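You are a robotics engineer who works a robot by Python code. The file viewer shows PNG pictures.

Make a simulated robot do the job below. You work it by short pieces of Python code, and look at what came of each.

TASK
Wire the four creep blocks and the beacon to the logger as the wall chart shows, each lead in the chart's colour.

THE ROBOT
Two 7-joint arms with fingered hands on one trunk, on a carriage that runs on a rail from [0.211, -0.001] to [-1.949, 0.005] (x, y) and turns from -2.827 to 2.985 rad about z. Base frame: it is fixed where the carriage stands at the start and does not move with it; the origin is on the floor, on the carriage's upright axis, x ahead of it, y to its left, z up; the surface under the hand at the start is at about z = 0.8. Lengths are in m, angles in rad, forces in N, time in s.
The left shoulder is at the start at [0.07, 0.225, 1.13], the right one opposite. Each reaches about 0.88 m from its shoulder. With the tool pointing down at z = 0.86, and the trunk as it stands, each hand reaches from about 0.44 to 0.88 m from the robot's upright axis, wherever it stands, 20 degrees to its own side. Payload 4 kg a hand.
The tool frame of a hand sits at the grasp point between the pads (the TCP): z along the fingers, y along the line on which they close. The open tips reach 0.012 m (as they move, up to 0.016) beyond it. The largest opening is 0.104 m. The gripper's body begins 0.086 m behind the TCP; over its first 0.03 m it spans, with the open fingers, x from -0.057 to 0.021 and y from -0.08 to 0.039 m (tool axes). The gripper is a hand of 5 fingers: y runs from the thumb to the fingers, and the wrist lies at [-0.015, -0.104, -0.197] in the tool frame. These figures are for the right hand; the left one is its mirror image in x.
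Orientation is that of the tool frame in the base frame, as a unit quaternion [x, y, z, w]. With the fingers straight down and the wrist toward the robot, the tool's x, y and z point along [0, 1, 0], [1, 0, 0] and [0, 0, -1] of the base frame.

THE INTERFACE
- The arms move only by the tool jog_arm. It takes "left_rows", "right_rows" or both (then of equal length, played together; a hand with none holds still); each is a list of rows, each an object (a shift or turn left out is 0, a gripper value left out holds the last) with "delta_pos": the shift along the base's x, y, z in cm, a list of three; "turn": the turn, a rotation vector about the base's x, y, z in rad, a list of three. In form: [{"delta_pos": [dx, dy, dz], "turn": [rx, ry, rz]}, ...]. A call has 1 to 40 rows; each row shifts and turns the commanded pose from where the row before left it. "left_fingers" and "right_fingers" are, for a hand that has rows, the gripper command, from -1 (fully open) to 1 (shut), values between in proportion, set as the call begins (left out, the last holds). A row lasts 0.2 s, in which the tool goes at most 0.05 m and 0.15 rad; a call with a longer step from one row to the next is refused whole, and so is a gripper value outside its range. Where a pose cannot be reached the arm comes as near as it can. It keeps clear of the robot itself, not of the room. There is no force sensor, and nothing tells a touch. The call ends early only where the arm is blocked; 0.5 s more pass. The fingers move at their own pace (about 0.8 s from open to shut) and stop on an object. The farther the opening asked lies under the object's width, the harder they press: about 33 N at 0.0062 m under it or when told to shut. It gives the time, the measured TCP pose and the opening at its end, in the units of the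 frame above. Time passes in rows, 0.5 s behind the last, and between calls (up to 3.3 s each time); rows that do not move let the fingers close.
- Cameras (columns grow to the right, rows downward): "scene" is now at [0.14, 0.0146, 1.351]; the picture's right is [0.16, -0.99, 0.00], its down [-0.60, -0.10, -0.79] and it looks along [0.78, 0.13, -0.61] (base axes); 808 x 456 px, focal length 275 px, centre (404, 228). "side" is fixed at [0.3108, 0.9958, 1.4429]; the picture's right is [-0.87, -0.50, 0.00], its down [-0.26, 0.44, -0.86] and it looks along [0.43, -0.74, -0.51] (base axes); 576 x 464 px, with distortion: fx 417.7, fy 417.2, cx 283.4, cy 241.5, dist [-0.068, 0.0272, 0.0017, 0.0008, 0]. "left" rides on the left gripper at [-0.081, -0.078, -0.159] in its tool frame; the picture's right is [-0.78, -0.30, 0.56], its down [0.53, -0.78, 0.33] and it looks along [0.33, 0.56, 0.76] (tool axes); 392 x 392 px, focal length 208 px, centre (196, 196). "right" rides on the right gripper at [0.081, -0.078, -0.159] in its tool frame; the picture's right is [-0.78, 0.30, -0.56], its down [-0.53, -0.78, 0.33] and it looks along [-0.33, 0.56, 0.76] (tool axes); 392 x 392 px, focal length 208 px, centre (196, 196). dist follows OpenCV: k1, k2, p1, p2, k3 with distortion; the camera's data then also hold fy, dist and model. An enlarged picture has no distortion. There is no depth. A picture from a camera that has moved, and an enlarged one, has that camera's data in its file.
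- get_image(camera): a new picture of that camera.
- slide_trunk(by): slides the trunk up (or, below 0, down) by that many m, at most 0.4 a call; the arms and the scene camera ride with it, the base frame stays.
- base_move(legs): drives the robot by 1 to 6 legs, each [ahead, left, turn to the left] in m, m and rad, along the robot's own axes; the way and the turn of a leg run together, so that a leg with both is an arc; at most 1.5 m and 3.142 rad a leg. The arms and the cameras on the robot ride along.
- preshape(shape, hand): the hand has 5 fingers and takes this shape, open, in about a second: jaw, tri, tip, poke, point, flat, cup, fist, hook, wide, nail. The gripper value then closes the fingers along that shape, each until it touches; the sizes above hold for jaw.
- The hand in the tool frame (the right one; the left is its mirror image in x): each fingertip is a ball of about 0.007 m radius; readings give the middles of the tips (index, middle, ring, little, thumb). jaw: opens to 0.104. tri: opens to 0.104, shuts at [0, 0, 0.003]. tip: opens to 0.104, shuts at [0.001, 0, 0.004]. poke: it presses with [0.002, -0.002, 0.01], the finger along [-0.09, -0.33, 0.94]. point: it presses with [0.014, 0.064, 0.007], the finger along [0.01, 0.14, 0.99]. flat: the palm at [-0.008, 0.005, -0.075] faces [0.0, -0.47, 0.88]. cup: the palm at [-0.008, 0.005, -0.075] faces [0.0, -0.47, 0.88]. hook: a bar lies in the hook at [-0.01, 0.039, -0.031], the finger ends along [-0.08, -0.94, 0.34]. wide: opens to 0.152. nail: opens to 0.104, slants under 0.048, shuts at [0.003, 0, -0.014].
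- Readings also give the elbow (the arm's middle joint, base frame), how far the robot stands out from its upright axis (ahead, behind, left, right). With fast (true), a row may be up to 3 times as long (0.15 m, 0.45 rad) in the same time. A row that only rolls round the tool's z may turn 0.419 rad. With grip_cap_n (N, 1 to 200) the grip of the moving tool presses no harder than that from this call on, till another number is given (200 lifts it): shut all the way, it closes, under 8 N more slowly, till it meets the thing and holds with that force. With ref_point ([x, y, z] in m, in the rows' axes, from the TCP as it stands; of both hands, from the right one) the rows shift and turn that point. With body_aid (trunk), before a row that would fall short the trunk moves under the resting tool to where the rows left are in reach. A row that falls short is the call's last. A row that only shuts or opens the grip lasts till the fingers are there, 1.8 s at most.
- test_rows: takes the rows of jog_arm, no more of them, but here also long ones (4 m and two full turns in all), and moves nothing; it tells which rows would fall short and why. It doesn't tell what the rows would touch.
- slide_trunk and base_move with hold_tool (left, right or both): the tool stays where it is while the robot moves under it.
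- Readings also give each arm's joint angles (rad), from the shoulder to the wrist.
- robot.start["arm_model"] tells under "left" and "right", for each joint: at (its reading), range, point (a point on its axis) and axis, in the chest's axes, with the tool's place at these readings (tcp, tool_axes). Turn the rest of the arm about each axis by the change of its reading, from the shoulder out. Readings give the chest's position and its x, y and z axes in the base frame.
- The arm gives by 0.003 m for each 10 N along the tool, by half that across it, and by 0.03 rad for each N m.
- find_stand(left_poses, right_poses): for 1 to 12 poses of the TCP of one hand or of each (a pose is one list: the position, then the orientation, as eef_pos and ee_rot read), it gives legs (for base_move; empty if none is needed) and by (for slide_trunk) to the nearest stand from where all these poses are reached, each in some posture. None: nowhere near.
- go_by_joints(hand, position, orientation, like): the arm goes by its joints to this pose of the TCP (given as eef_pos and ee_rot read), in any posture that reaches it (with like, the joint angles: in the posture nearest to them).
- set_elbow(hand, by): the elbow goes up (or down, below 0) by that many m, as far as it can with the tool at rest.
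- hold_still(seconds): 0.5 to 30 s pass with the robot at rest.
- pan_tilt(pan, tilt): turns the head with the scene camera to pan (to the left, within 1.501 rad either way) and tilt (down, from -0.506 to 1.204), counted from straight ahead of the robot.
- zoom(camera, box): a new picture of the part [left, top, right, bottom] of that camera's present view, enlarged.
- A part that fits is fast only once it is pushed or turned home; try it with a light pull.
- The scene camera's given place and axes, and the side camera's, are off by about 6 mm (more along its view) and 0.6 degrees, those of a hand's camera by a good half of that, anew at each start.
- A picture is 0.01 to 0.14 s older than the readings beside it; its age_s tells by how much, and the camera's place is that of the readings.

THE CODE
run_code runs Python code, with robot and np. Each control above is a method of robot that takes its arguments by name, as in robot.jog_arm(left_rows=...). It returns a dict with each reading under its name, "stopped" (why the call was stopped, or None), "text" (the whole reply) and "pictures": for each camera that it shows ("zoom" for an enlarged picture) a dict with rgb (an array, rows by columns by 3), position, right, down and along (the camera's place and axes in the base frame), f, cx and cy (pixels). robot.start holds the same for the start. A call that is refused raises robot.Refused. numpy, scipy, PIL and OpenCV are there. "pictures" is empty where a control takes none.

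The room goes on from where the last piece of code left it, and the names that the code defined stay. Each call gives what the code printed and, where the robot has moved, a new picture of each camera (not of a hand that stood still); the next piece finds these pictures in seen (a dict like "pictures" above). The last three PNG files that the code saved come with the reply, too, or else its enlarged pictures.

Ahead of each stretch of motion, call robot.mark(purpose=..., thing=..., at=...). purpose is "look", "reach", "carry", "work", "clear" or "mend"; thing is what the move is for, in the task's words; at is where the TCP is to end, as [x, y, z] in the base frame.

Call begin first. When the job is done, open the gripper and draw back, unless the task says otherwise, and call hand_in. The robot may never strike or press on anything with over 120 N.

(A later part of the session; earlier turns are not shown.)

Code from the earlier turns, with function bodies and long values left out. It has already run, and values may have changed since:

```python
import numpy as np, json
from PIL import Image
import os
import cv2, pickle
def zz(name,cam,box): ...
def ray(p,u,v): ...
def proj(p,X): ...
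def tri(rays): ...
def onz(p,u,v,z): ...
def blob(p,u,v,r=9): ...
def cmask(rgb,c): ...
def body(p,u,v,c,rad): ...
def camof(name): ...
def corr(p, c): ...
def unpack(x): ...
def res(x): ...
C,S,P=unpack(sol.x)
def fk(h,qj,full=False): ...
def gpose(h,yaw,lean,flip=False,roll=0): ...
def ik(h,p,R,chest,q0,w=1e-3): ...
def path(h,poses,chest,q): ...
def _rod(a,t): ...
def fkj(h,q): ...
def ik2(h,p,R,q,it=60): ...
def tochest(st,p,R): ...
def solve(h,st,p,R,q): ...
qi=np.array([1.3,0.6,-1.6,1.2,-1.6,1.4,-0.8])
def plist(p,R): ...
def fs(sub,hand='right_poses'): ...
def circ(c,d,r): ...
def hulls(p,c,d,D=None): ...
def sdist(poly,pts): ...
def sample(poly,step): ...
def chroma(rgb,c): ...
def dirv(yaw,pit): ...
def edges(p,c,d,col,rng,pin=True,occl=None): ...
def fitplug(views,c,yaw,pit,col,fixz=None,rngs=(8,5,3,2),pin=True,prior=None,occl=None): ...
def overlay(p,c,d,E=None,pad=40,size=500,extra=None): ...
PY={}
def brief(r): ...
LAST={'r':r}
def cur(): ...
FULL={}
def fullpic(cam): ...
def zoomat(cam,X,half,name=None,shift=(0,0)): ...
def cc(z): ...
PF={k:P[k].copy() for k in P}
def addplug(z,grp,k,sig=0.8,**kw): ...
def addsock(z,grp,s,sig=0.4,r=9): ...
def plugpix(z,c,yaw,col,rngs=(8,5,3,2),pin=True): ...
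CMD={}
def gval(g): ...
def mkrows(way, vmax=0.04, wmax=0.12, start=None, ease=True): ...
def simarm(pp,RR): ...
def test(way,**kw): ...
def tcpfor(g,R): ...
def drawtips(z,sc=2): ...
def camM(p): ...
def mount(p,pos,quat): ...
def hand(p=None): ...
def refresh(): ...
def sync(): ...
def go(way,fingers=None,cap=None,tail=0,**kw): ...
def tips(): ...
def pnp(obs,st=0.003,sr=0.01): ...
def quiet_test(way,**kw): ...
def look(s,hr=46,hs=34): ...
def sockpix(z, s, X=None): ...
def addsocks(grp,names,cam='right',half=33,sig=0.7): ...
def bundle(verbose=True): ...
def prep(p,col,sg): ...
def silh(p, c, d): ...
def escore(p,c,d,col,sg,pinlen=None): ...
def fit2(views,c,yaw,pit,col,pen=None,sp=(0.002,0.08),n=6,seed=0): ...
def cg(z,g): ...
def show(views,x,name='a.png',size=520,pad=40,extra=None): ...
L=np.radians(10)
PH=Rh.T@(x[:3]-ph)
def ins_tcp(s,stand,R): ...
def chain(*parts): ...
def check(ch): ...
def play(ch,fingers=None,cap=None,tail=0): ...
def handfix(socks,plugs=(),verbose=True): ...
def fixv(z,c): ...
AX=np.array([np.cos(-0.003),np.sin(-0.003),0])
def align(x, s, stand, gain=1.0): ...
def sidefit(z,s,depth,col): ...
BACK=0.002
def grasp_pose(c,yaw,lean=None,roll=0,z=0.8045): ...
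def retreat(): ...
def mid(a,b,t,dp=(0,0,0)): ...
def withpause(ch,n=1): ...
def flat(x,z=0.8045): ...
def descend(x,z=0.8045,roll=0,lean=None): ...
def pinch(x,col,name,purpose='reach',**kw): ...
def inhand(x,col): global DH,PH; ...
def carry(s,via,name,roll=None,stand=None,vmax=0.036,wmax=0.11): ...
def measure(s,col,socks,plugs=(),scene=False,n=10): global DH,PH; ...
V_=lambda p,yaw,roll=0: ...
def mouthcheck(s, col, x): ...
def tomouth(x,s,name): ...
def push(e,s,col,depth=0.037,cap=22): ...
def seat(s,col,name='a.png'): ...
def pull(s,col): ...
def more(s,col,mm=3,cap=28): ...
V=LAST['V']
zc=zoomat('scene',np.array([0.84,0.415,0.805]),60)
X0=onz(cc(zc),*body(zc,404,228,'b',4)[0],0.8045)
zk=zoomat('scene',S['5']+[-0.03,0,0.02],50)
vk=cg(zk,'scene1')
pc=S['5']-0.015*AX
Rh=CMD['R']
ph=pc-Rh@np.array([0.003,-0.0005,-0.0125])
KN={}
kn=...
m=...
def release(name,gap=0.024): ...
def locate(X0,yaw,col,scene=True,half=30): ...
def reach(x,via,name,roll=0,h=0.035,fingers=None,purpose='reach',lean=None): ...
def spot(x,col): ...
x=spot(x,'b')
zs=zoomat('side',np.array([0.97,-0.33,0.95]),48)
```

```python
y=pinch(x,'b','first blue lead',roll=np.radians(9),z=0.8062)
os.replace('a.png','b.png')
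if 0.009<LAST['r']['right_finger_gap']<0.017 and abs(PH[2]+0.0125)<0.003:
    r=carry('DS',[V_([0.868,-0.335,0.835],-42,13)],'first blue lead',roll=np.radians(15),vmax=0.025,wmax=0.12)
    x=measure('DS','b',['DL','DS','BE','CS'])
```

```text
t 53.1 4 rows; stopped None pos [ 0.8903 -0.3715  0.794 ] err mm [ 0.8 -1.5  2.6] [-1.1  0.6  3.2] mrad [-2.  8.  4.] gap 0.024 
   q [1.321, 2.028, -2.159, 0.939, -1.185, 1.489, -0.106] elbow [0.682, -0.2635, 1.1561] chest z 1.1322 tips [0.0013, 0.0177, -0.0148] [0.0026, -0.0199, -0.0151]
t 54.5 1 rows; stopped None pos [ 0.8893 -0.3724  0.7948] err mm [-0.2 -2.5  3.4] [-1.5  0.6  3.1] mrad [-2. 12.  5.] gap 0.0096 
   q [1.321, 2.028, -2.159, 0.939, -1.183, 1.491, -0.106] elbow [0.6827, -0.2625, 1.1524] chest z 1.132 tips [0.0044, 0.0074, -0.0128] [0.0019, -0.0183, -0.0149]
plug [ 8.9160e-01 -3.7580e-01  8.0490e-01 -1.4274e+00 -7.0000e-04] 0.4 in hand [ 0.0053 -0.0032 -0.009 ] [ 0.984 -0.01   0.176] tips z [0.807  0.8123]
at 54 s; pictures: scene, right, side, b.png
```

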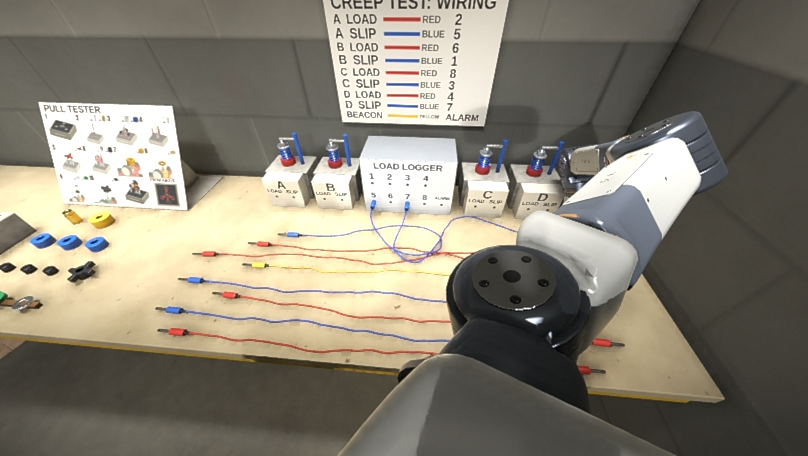

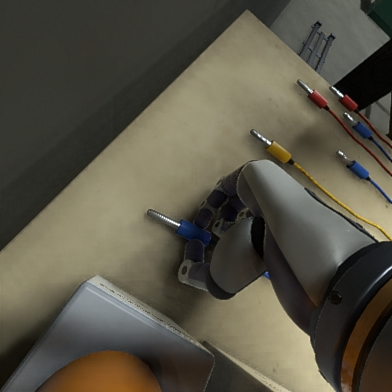

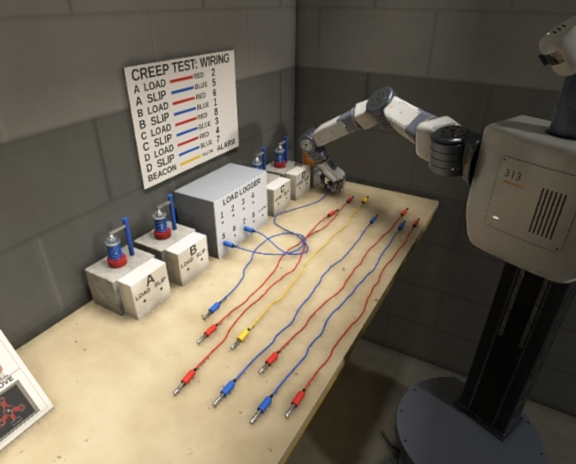

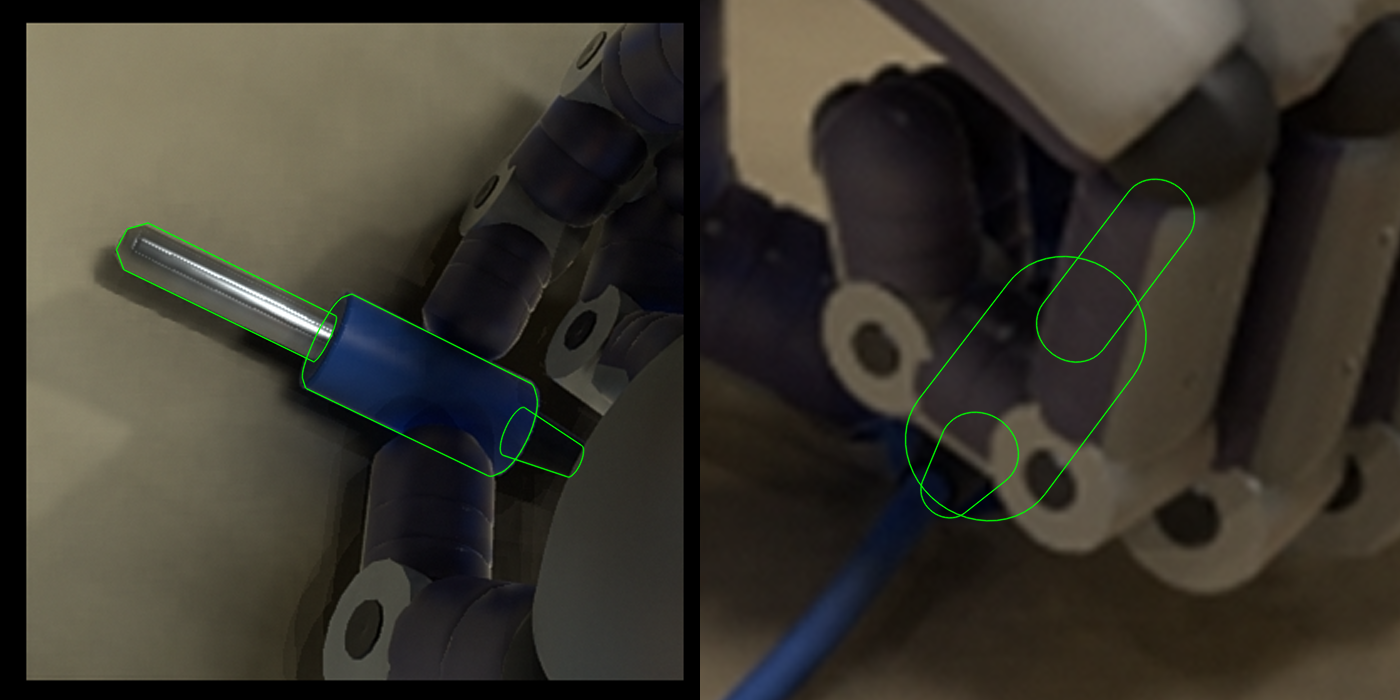

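```python
tg=y.copy();tg[0]-=0.042;tg[3]=y[3]+0.15
p,R=descend(tg,z=0.805)
robot.mark(purpose='carry',thing='first blue lead',at=p.round(3).tolist())
r=play(chain(([(p,R)],0.014)))
r=play(chain(([(p-[0,0,0.0008],R)],0.01)),fingers=gval(0.021))
x=spot(tg,'b')
```

```text
t 55.6 3 rows; stopped None pos [ 0.8507 -0.3727  0.7929] err mm [ 2.7 -1.3  2.7] [ 2.8 -0.2  3.9] mrad [1. 5. 4.] gap 0.008 
   q [1.234, 2.065, -2.136, 1.105, -1.265, 1.518, -0.162] elbow [0.676, -0.2695, 1.1679] chest z 1.1293 tips [0.0044, 0.0095, -0.0139] [0.0033, -0.0149, -0.0156]
t 57.0 1 rows; stopped None pos [ 0.8507 -0.3717  0.791 ] err mm [ 2.7 -0.3  1.6] [1.3 0.4 2.4] mrad [-0.  2.  1.] gap 0.0237 
   q [1.236, 2.065, -2.142, 1.108, -1.265, 1.511, -0.157] elbow [0.676, -0.2695, 1.1679] chest z 1.1293 tips [0.0026, 0.016, -0.0152] [0.0028, -0.0191, -0.0159]
spot [ 8.5040e-01 -3.6590e-01  8.0450e-01 -1.6325e+00  1.0000e-04] 0.26
at 57 s; pictures: scene, right, side, a.png
```

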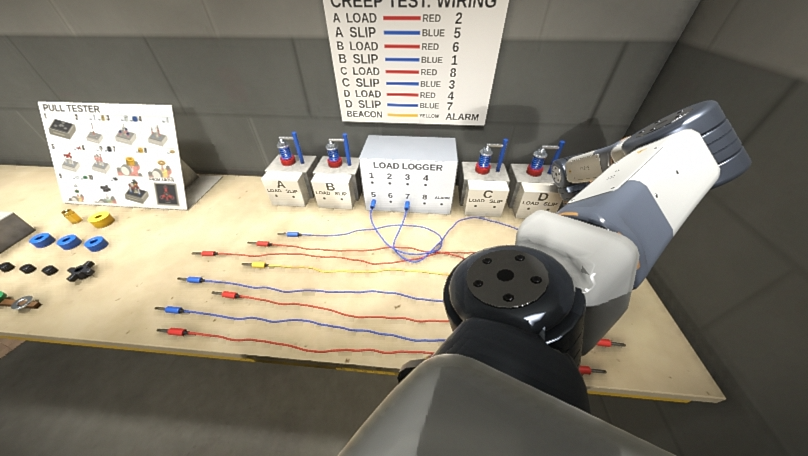

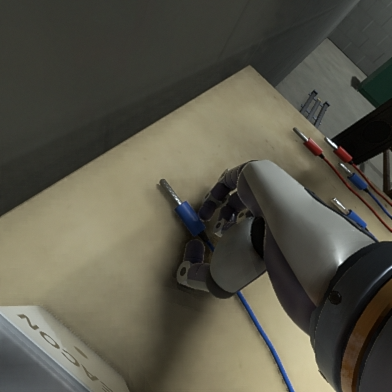

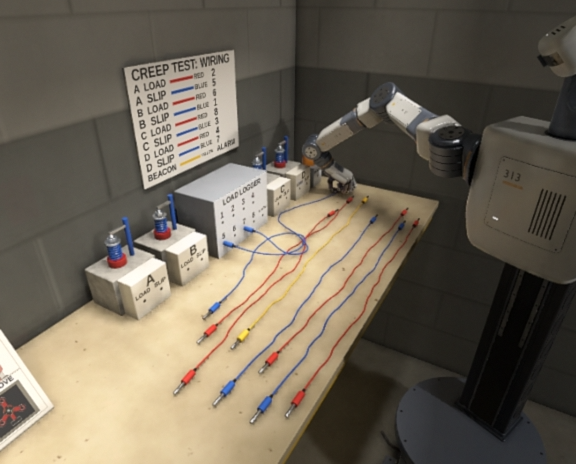

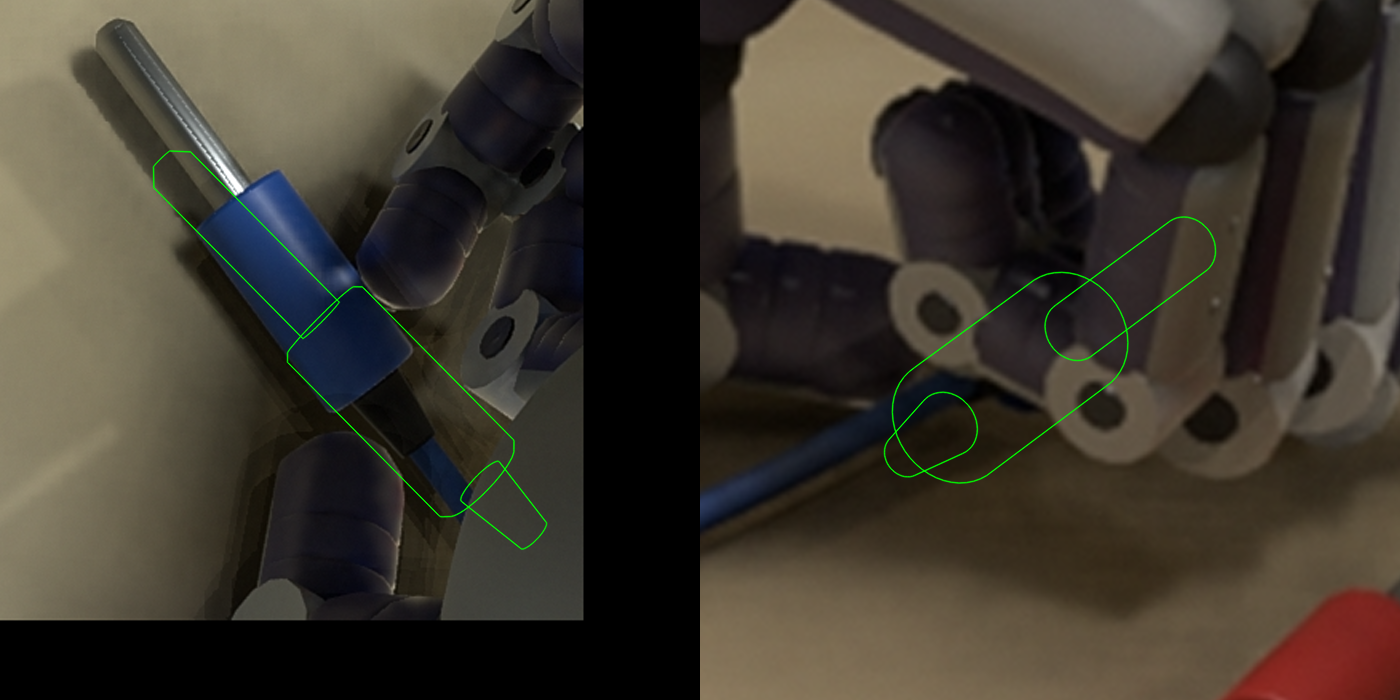

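```python
def guess(z,col,X0):
    # barrel centre and heading from the colour blob near X0
    v=cc(z);c,dd,mk=body(z,*proj(v,X0),col,9)
    yy,xx=np.nonzero(mk);Pw=np.array([onz(v,u+.5,w+.5,0.8045) for u,w in zip(xx[::15],yy[::15])])[:,:2]
    ev,evec=np.linalg.eigh(np.cov(Pw.T));a=evec[:,1]
    return np.r_[Pw.mean(0),0.8045],a
def spot(x,col):
    refresh();z1=zoomat('right',x[:3]+0.012*dirv(x[3],0),50);z2=zoomat('side',x[:3],30)
    y,m=fit2([cc(z1)],x[:3],x[3],0,col,pen=flat,n=6,sp=(0.003,0.08))
    c,a=guess(z1,col,x[:3]);a=a*np.sign(a@dirv(x[3],0)[:2])
    y2,m2=fit2([cc(z1)],c,np.arctan2(a[1],a[0]),0,col,pen=flat,n=6,sp=(0.003,0.08))
    if m2>m+0.01: y,m=y2,m2
    print('spot',y.round(4),m)
    show([cc(z1),cc(z2)],y,size=700,pad=100);return y
x=spot(np.array([0.848,-0.382,0.8045,-1.8,0]),'b')
```

```text
spot [ 8.4780e-01 -3.8510e-01  8.0450e-01 -1.7868e+00 -2.0000e-04] 0.59
at 57 s; pictures: a.png
```

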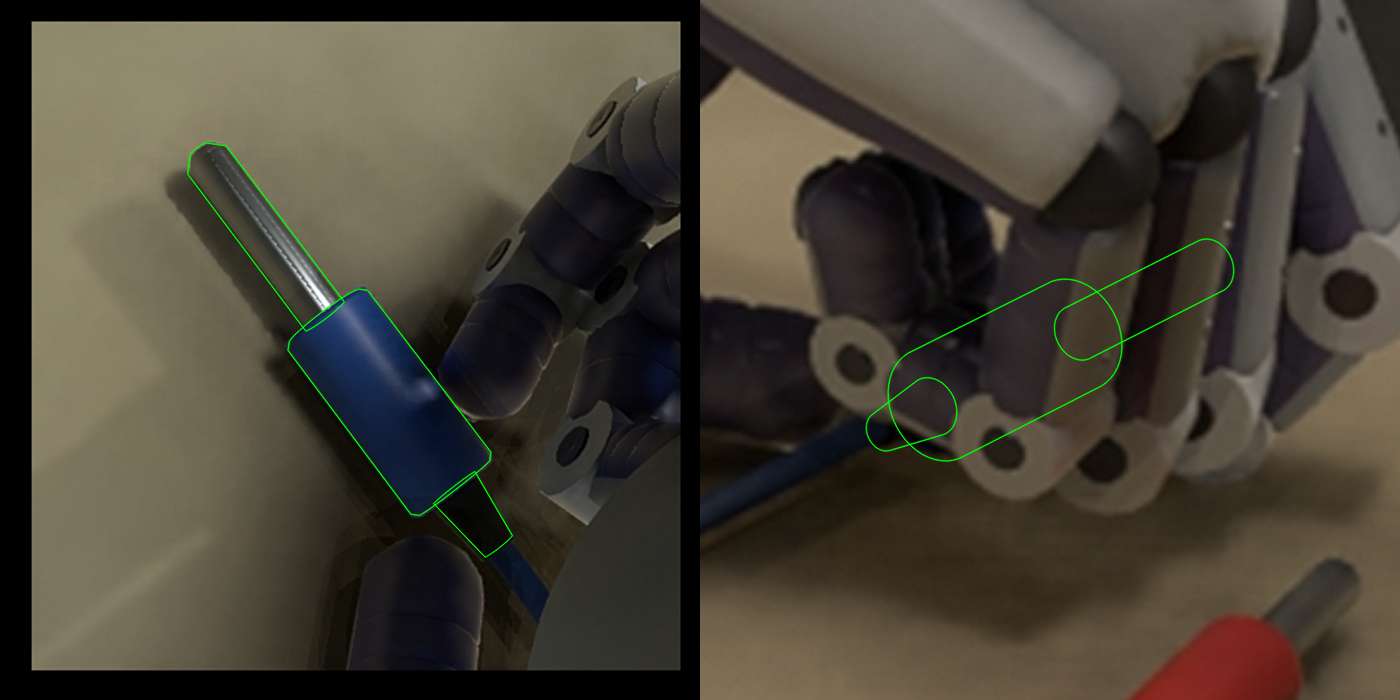

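```python
p,R=descend(x,roll=np.radians(2),z=0.8048)
robot.mark(purpose='reach',thing='first blue lead',at=p.round(3).tolist())
a=(CMD['p'],CMD['R'])
r=play(chain(([mid(a,(p,R),0.2,(0,0,0.005)),mid(a,(p,R),0.9,(0,0,0.005)),(p,R)],0.008,dict(wmax=0.13,ease=False))))
x=spot(x,'b')
ph,Rh=hand();print(Rh.T@(x[:3]-ph),Rh.T@dirv(*x[3:]))
```

```text
t 58.5 5 rows; stopped None pos [ 0.8459 -0.384   0.7926] err mm [ 0.9 -1.8  2.6] [ 0.3 -0.5  2.8] mrad [ 2.  7. -3.] gap 0.0206 
   q [1.466, 2.019, -2.328, 0.764, -1.03, 1.679, 0.035] elbow [0.6814, -0.2623, 1.1315] chest z 1.1306 tips [0.0033, 0.0163, -0.014] [0.0019, -0.0185, -0.0153]
spot [ 8.4660e-01 -3.8470e-01  8.0450e-01 -1.8114e+00 -2.0000e-04] 0.4
[ 0.00252918 -0.00113101 -0.01160787] [0.98468605 0.02146489 0.17301055]
at 59 s; pictures: scene, right, side, a.png
```

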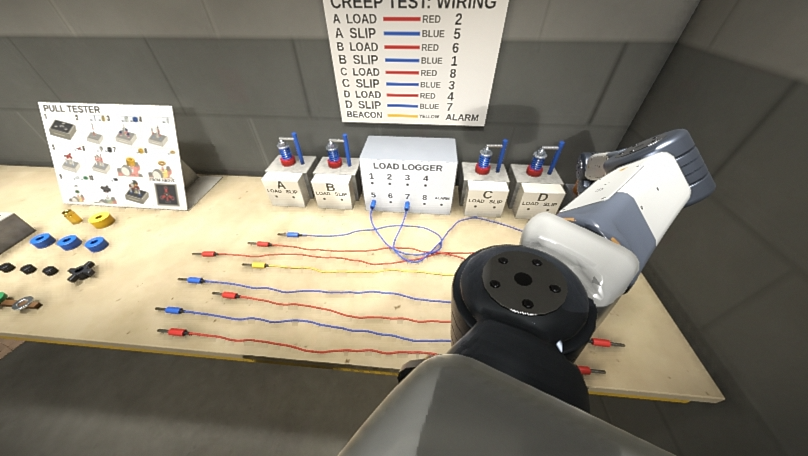

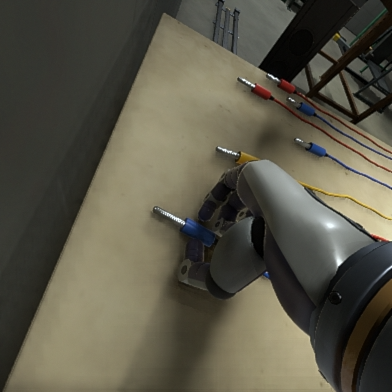

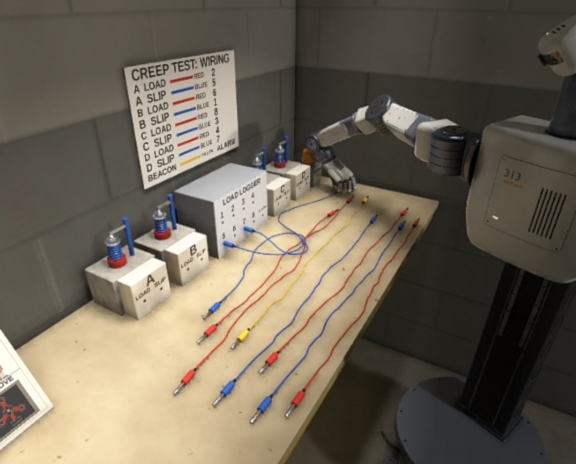

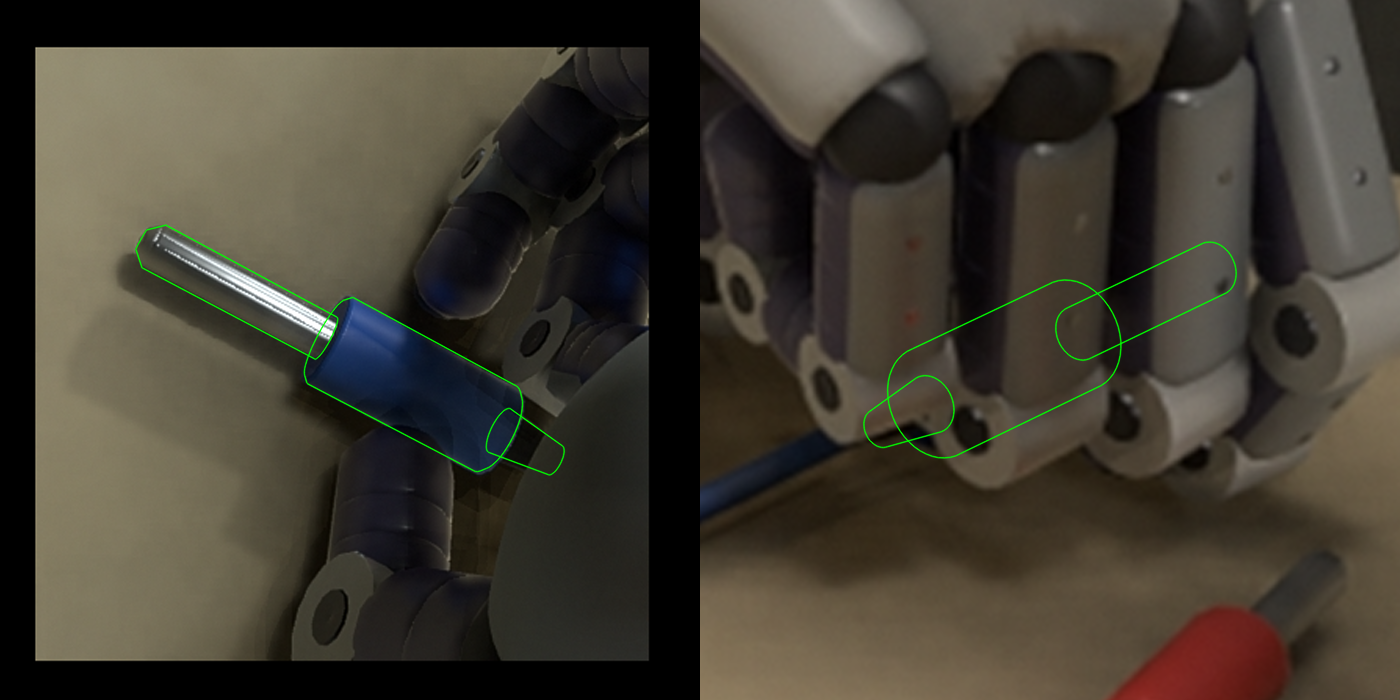

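```python
play(chain(([(CMD['p']-0.0015*dirv(x[3],0)-[0,0,0.0006],CMD['R'])],0.01)),fingers=1.0,cap=5)
y=inhand(x,'b');os.replace('a.png','b.png')
if 0.007<LAST['r']['right_finger_gap']<0.017 and PH[2]<-0.0105:
    r=carry('DS',[V_([0.85,-0.335,0.835],-50,10)],'first blue lead',roll=np.radians(15),vmax=0.025,wmax=0.12)
    x=measure('DS','b',['DL','DS','BE','CS'])
```

```text
t 59.5 1 rows; stopped None pos [ 0.8448 -0.3809  0.7923] err mm [-0.5 -0.2  2.9] [-1.7  0.3  2.8] mrad [ 1. 12. -3.] gap 0.0127 
   q [1.464, 2.018, -2.327, 0.771, -1.028, 1.677, 0.04] elbow [0.6811, -0.2655, 1.1331] chest z 1.132 tips [0.0037, 0.0114, -0.0134] [0.0028, -0.0143, -0.0149]
plug [ 8.4640e-01 -3.8170e-01  8.0500e-01 -1.8341e+00  2.0000e-04] 0.33 in hand [ 0.0027 -0.002  -0.0124] [0.984 0.044 0.174] tips z [0.8058 0.8077]
19 rows ok | model err 0.0000 margin 0.23 elbow max x 0.68 min y -0.27 min z 1.13 wrist max x 0.95 min z 0.98
t 63.7 19 rows; stopped None pos [ 0.8833 -0.2925  0.8268] err mm [1.  0.1 0.4] [ 0.3 -0.7  1.3] mrad [-1. -5.  3.] gap 0.0102 
   q [1.098, 2.409, -1.888, 1.738, -1.777, 0.97, -0.834] elbow [0.5866, -0.3121, 1.2332] chest z 1.1284 tips [0.0032, 0.0118, -0.0142] [0.0028, -0.0143, -0.0149]
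DL [ 4.8 10.3] 1.0; DS [3.7 8.6] 1.03; BE [2.1 6.2] 0.96; CS [ 59.1 -59.6] 0.0; 
 fix [ 0.3 -0.3  1.9 -0.5 -1.   0.2] res [-0.3 -0.3 -0.1 -0.2  0.3  0.3]
plug [ 0.886  -0.2967  0.8402 -0.0682  0.0029] 0.26 in hand [ 0.0041 -0.0001 -0.0134] [0.985 0.068 0.159] tip-socket mm [-29.4  -3.5   2.6]
at 64 s; pictures: scene, right, side, b.png, a.png
```

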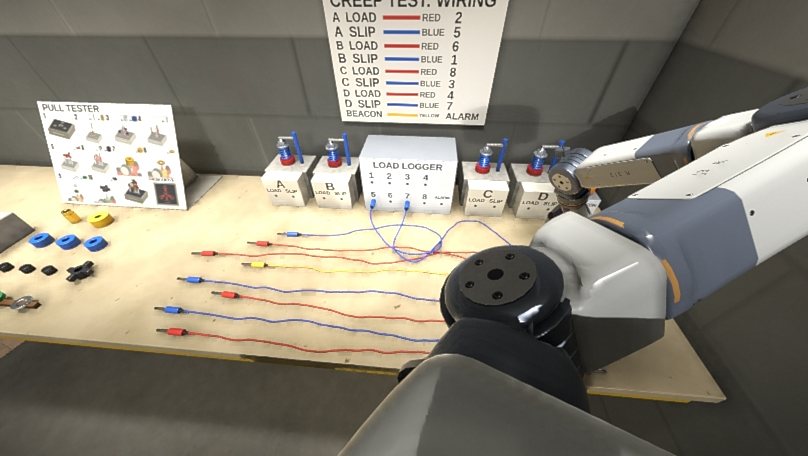

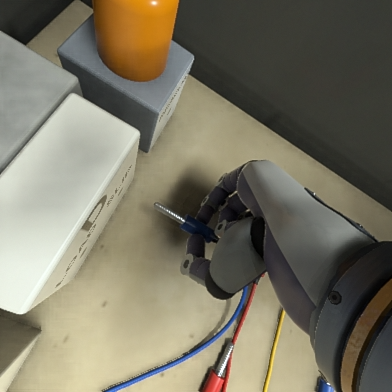

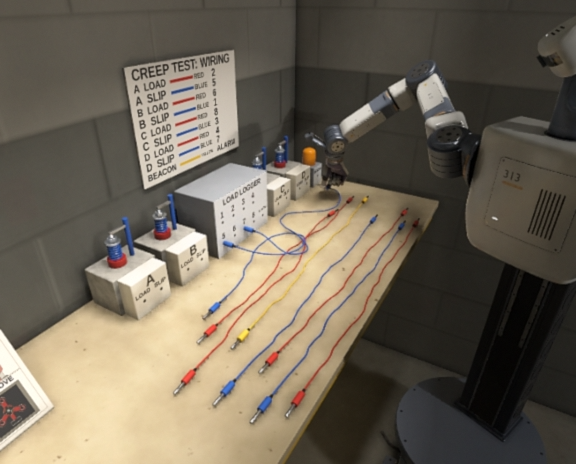

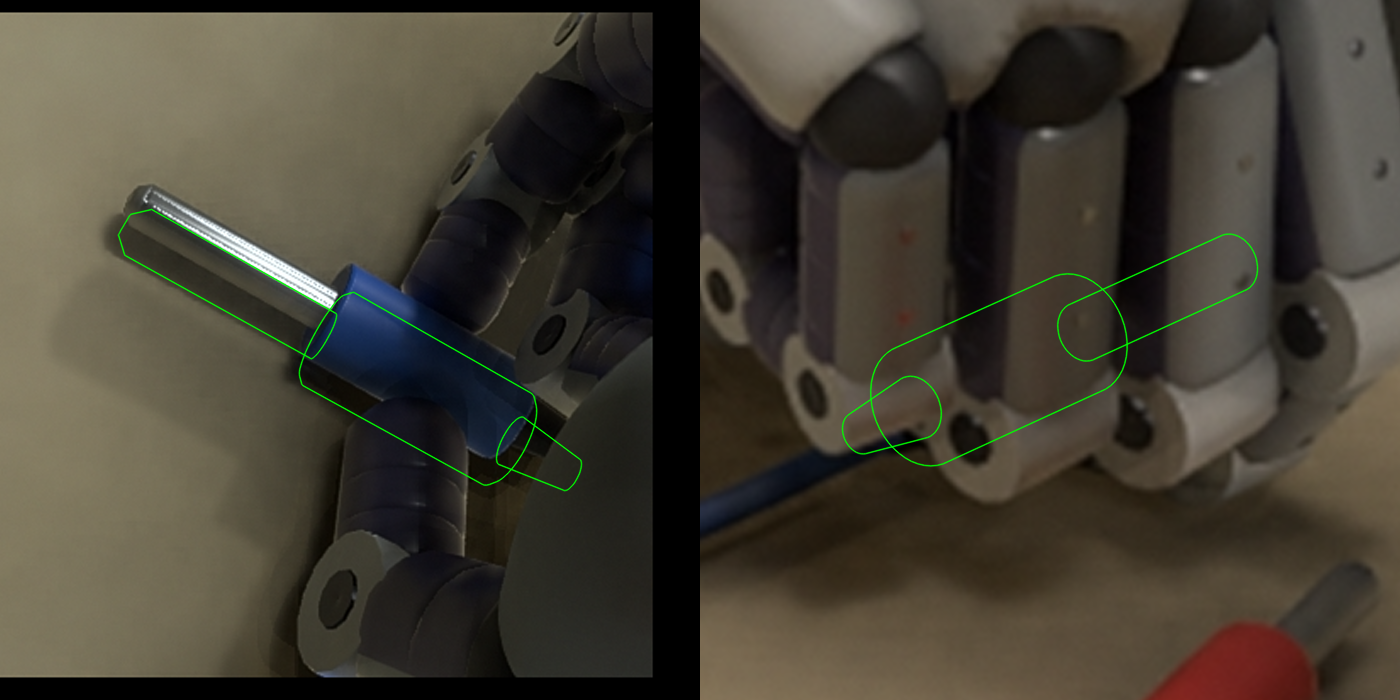

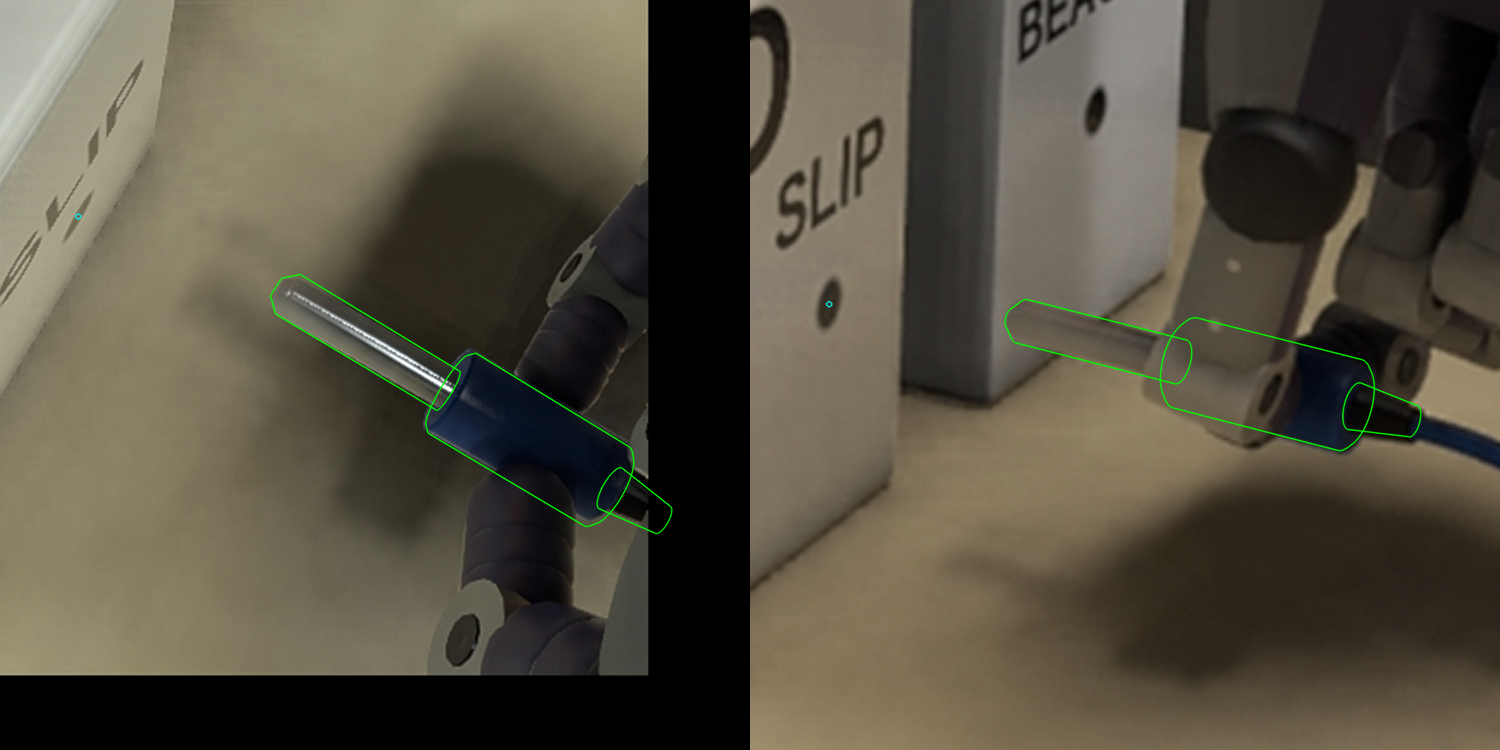

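```python
r=tomouth(x,'DS','first blue lead')
e=mouthcheck('DS','b',x)
```

```text
t 64.7 3 rows; stopped None pos [ 0.9105 -0.2921  0.8225] err mm [ 2.3  0.2 -1.6] [ 0.9  0.3 -0.6] mrad [-1. -2. -1.] gap 0.0102 
   q [1.11, 2.347, -1.887, 1.642, -1.744, 0.951, -0.937] elbow [0.6043, -0.306, 1.2245] chest z 1.1284 tips [0.0032, 0.0118, -0.0142] [0.0028, -0.0143, -0.0149]
tip-socket mm [-1.8  1.2 -1.5] least miss [-1.6  0.8 -1.7] yaw,pitch [-0.004  0.001] 0.2
at 65 s; pictures: scene, right, side, a.png
```

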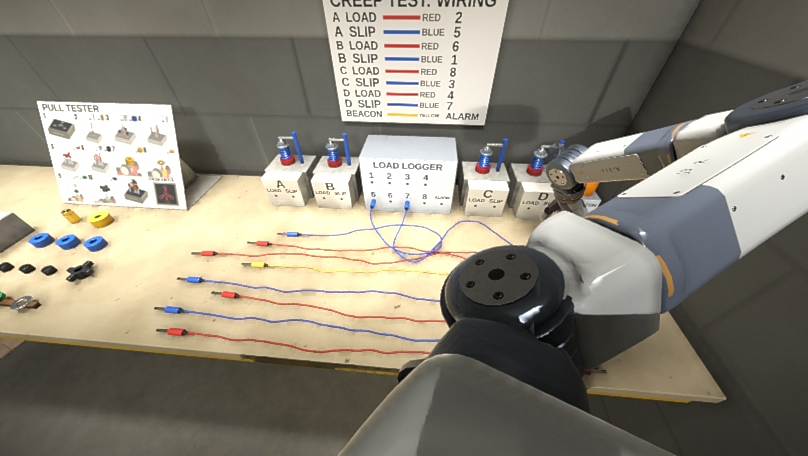

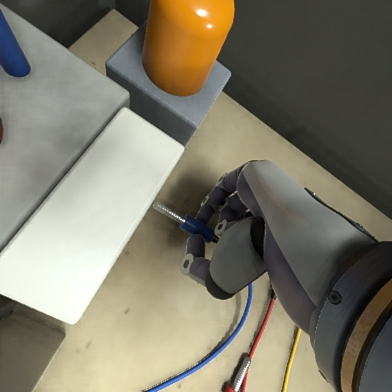

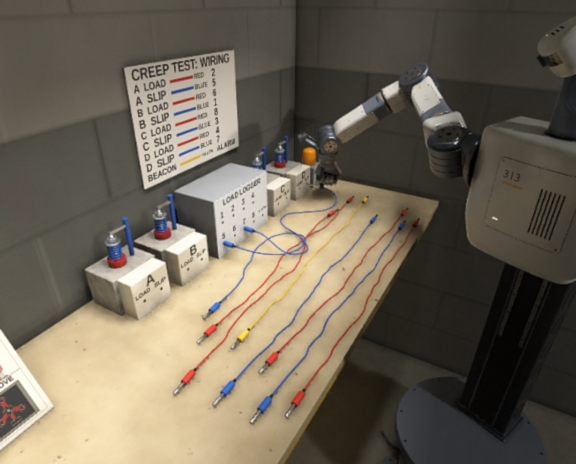

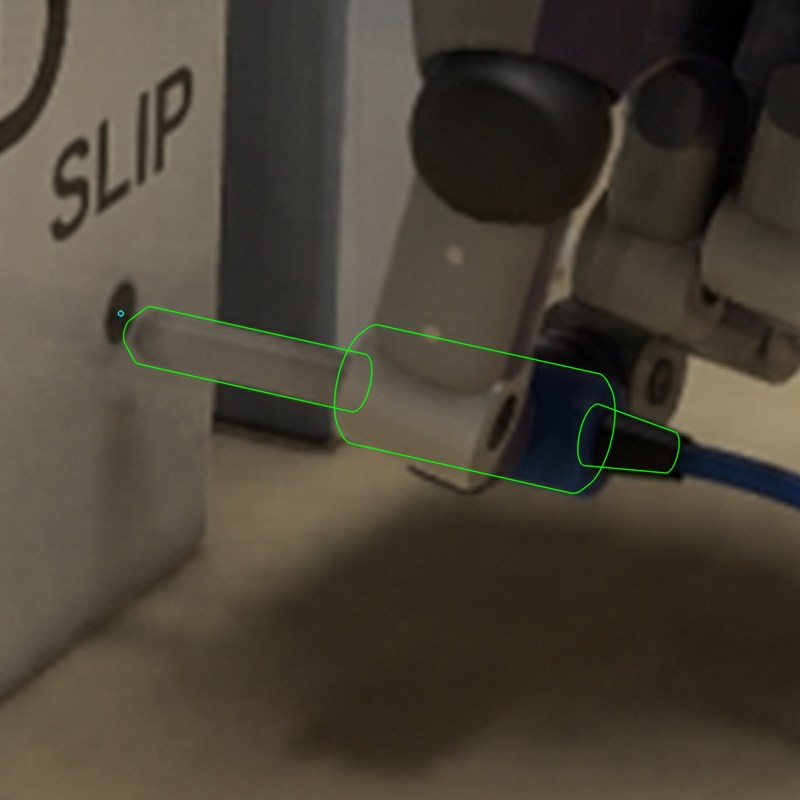

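```python
def nudge(dy,dz,dx=0):
    return play(chain(([(CMD['p']+np.array([dx,dy,dz])*1e-3,CMD['R'])],0.01)))
nudge(-0.5,1.8)
e=mouthcheck('DS','b',x)
```

```text
t 65.2 1 rows; stopped None pos [ 0.9096 -0.2926  0.8245] err mm [ 1.3  0.2 -1.3] [ 2.5 -0.2  0.6] mrad [-2. -3. -2.] gap 0.0102 
   q [1.108, 2.349, -1.881, 1.639, -1.738, 0.953, -0.942] elbow [0.6039, -0.3056, 1.2225] chest z 1.1284 tips [0.0032, 0.0118, -0.0142] [0.0028, -0.0143, -0.0149]
tip-socket mm [1.  1.3 1. ] least miss [ 1.7 -0.1  0.3] yaw,pitch [-0.003 -0.002] 0.21
at 65 s; pictures: scene, side, a.png
```

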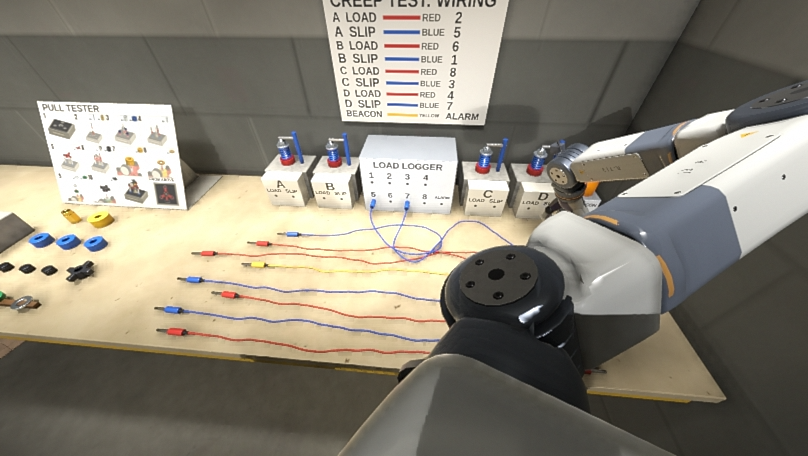

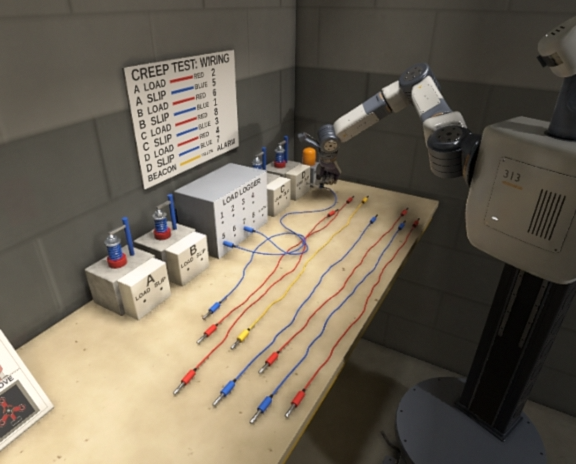

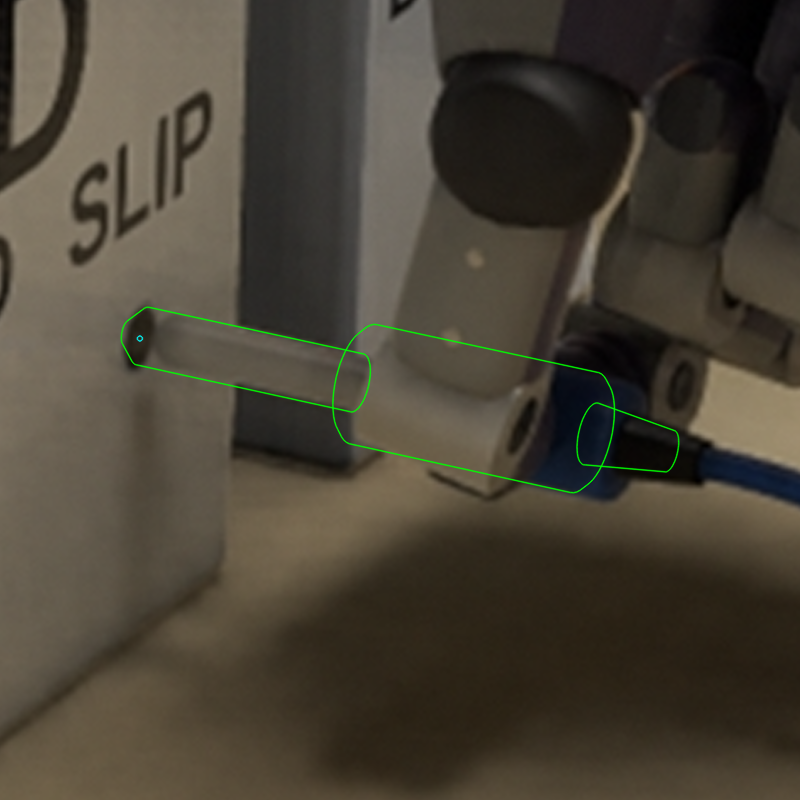

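```python
d=push(np.array([-0.002,0,0.0002]),'DS','b',depth=0.040,cap=26)
if d>30: d=pull('DS','b')
```

```text
t 67.4 9 rows; stopped None pos [ 0.9464 -0.2948  0.8254] err mm [-3.8 -1.9 -0.3] [-5.3 -0.6  0.8] mrad [-5. -3. -3.] gap 0.008 
   q [1.148, 2.255, -1.878, 1.485, -1.695, 0.981, -1.016] elbow [0.6294, -0.295, 1.2069] chest z 1.1316 tips [0.0037, 0.0102, -0.0148] [0.0013, -0.0128, -0.0157]
depth mm 31.7 dz 0.2 yaw,pitch [ 0.011 -0.021] 0.11
t 68.7 2 rows; stopped None pos [ 0.9448 -0.2934  0.825 ] err mm [ 1.6 -0.5 -0.6] [0.8 0.  0.4] mrad [-4. -4.  4.] gap 0.0086 
   q [1.141, 2.267, -1.874, 1.503, -1.7, 0.976, -1.014] elbow [0.628, -0.2956, 1.2123] chest z 1.1319 tips [0.0029, 0.0106, -0.0131] [0.002, -0.0142, -0.0153]
depth mm 31.7 dz -0.0 yaw,pitch [ 0.007 -0.015] 0.12
at 69 s; pictures: scene, right, side, a.png, b.png
```

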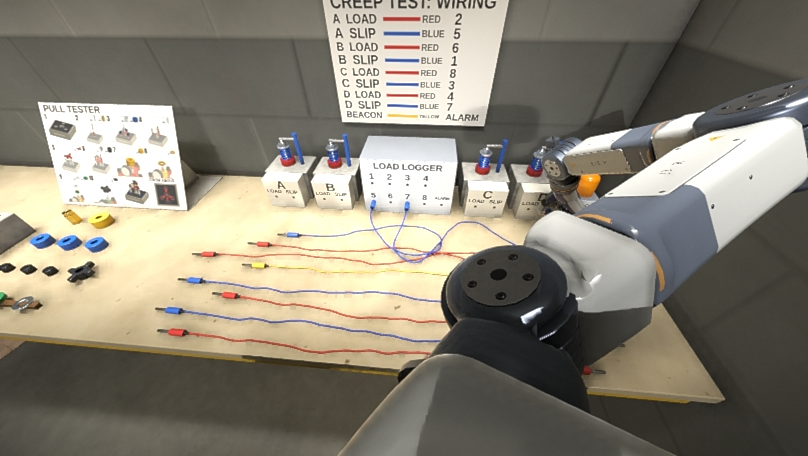

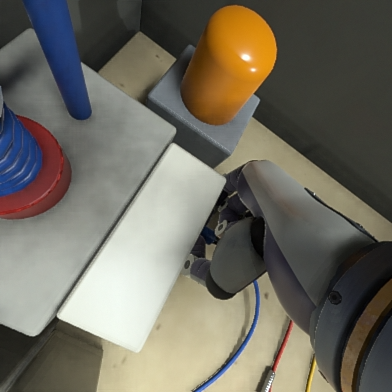

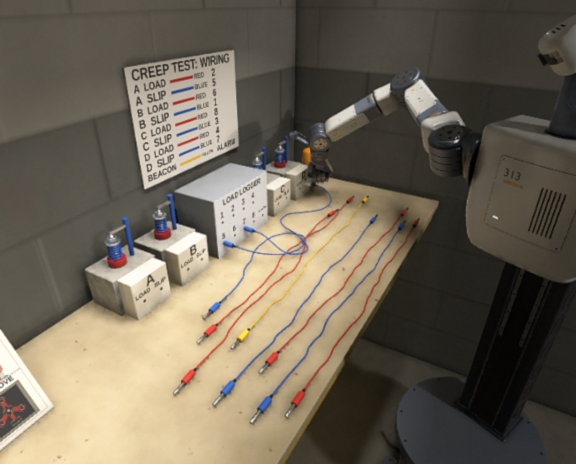

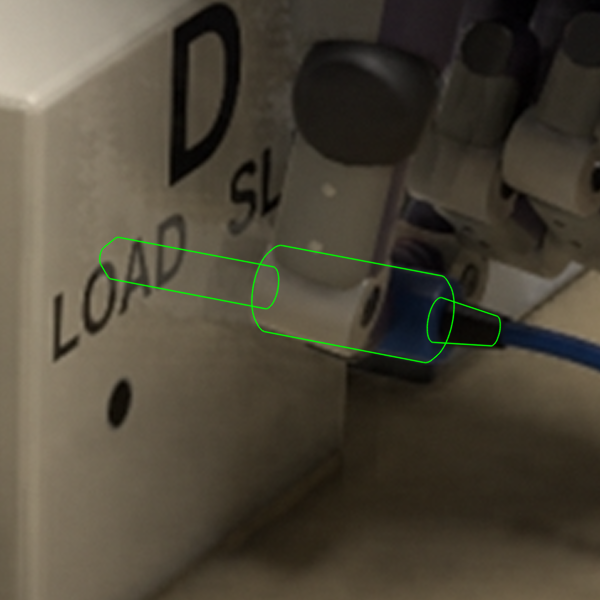

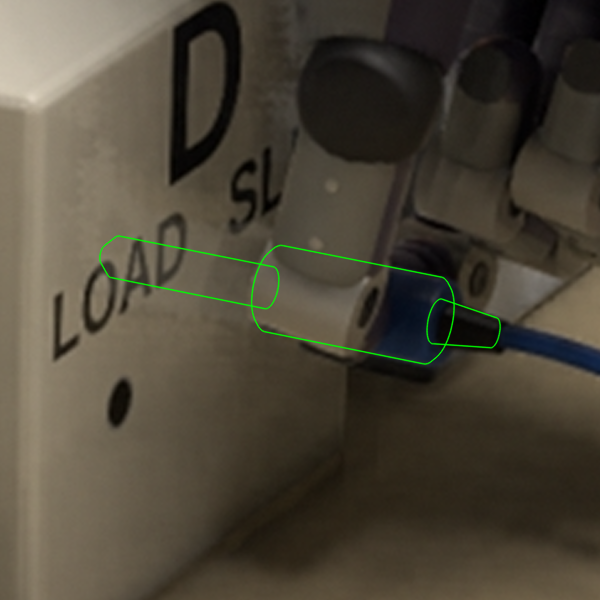

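```python
def ortho(views,xr=(0.50,0.98),yr=(-0.48,0.70),res=0.0008,z=0.8,name='c.png',marks=()):
    ys=np.arange(yr[1],yr[0],-res);xs=np.arange(xr[1],xr[0],-res);Y,X=np.meshgrid(ys,xs);Pw=np.stack([X,Y,np.full_like(X,z)],-1).reshape(-1,3)
    out=np.zeros(X.shape+(3,),np.uint8)
    for v in views[::-1]:
        uv=proj(v,Pw).reshape(X.shape+(2,)).astype(np.float32)-0.5;Hh,W=v['rgb'].shape[:2]
        ok=(uv[...,0]>1)&(uv[...,1]>1)&(uv[...,0]<W-2)&(uv[...,1]<Hh-2)&(((Pw-v['position'])@v['along']).reshape(X.shape)>0)
        im=cv2.remap(v['rgb'],uv[...,0],uv[...,1],cv2.INTER_CUBIC);out[ok]=im[ok]
    out=np.clip(255*(out/255.)**0.8,0,255).astype(np.uint8).copy()
    px=lambda p:(int((yr[1]-p[1])/res),int((xr[1]-p[0])/res))
    for y in np.arange(-0.4,0.71,0.1): cv2.putText(out,'%.1f'%y,(px((0,y))[0]-12,12),0,0.45,(255,255,255),1);cv2.line(out,(px((0,y))[0],14),(px((0,y))[0],24),(255,255,255),1)
    for x in np.arange(0.5,0.98,0.1): cv2.putText(out,'-%.1f'%x,(0,px((x,0))[1]+4),0,0.45,(255,255,255),1)
    for m in marks: cv2.polylines(out,[np.array([px(p) for p in m],np.int32)],True,(0,255,0),1,cv2.LINE_AA)
    Image.fromarray(out).save(name)
def footprint(x):
    d=dirv(x[3],0);l=np.array([-d[1],d[0],0]);g=x[:3]-BACK*d
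    return [[g+a*d+b*l for a,b in q] for q in ([(.009,.012),(.009,.051),(-.009,.051),(-.009,.012)],[(.007,-.012),(.007,-.040),(-.007,-.040),(-.007,-.012)])]
def sideviews():
    return [cc(zoomat('side',np.array(p),h)) for p,h in (([0.8,-0.3,0.8],48),([0.62,-0.25,0.8],48),([0.82,0.0,0.8],55),([0.62,0.05,0.8],60),([0.84,0.33,0.8],70),([0.64,0.45,0.8],100))]+[cc(dict(FULL['side'],cam='side'))]
release('first blue lead')
refresh();XR4=np.r_[PF['R4'],PY['R4'],0]
ortho(sideviews(),marks=footprint(XR4))
ortho([cc(dict(FULL['right'],cam='right'))],xr=(0.7,0.98),yr=(-0.45,-0.05),res=0.0005,name='b.png',marks=footprint(XR4))
```

```text
t 70.6 3 rows; stopped None pos [ 0.9284 -0.303   0.8528] err mm [-0.6 -2.6  0.5] [-1.7 -1.3  1.5] mrad [-4. -1.  2.] gap 0.024 
   q [1.101, 2.353, -1.808, 1.569, -1.679, 1.011, -1.047] elbow [0.603, -0.3061, 1.2283] chest z 1.1271 tips [0.0012, 0.019, -0.0128] [0.0016, -0.0193, -0.0154]
at 71 s; pictures: scene, right, side, c.png, b.png
```

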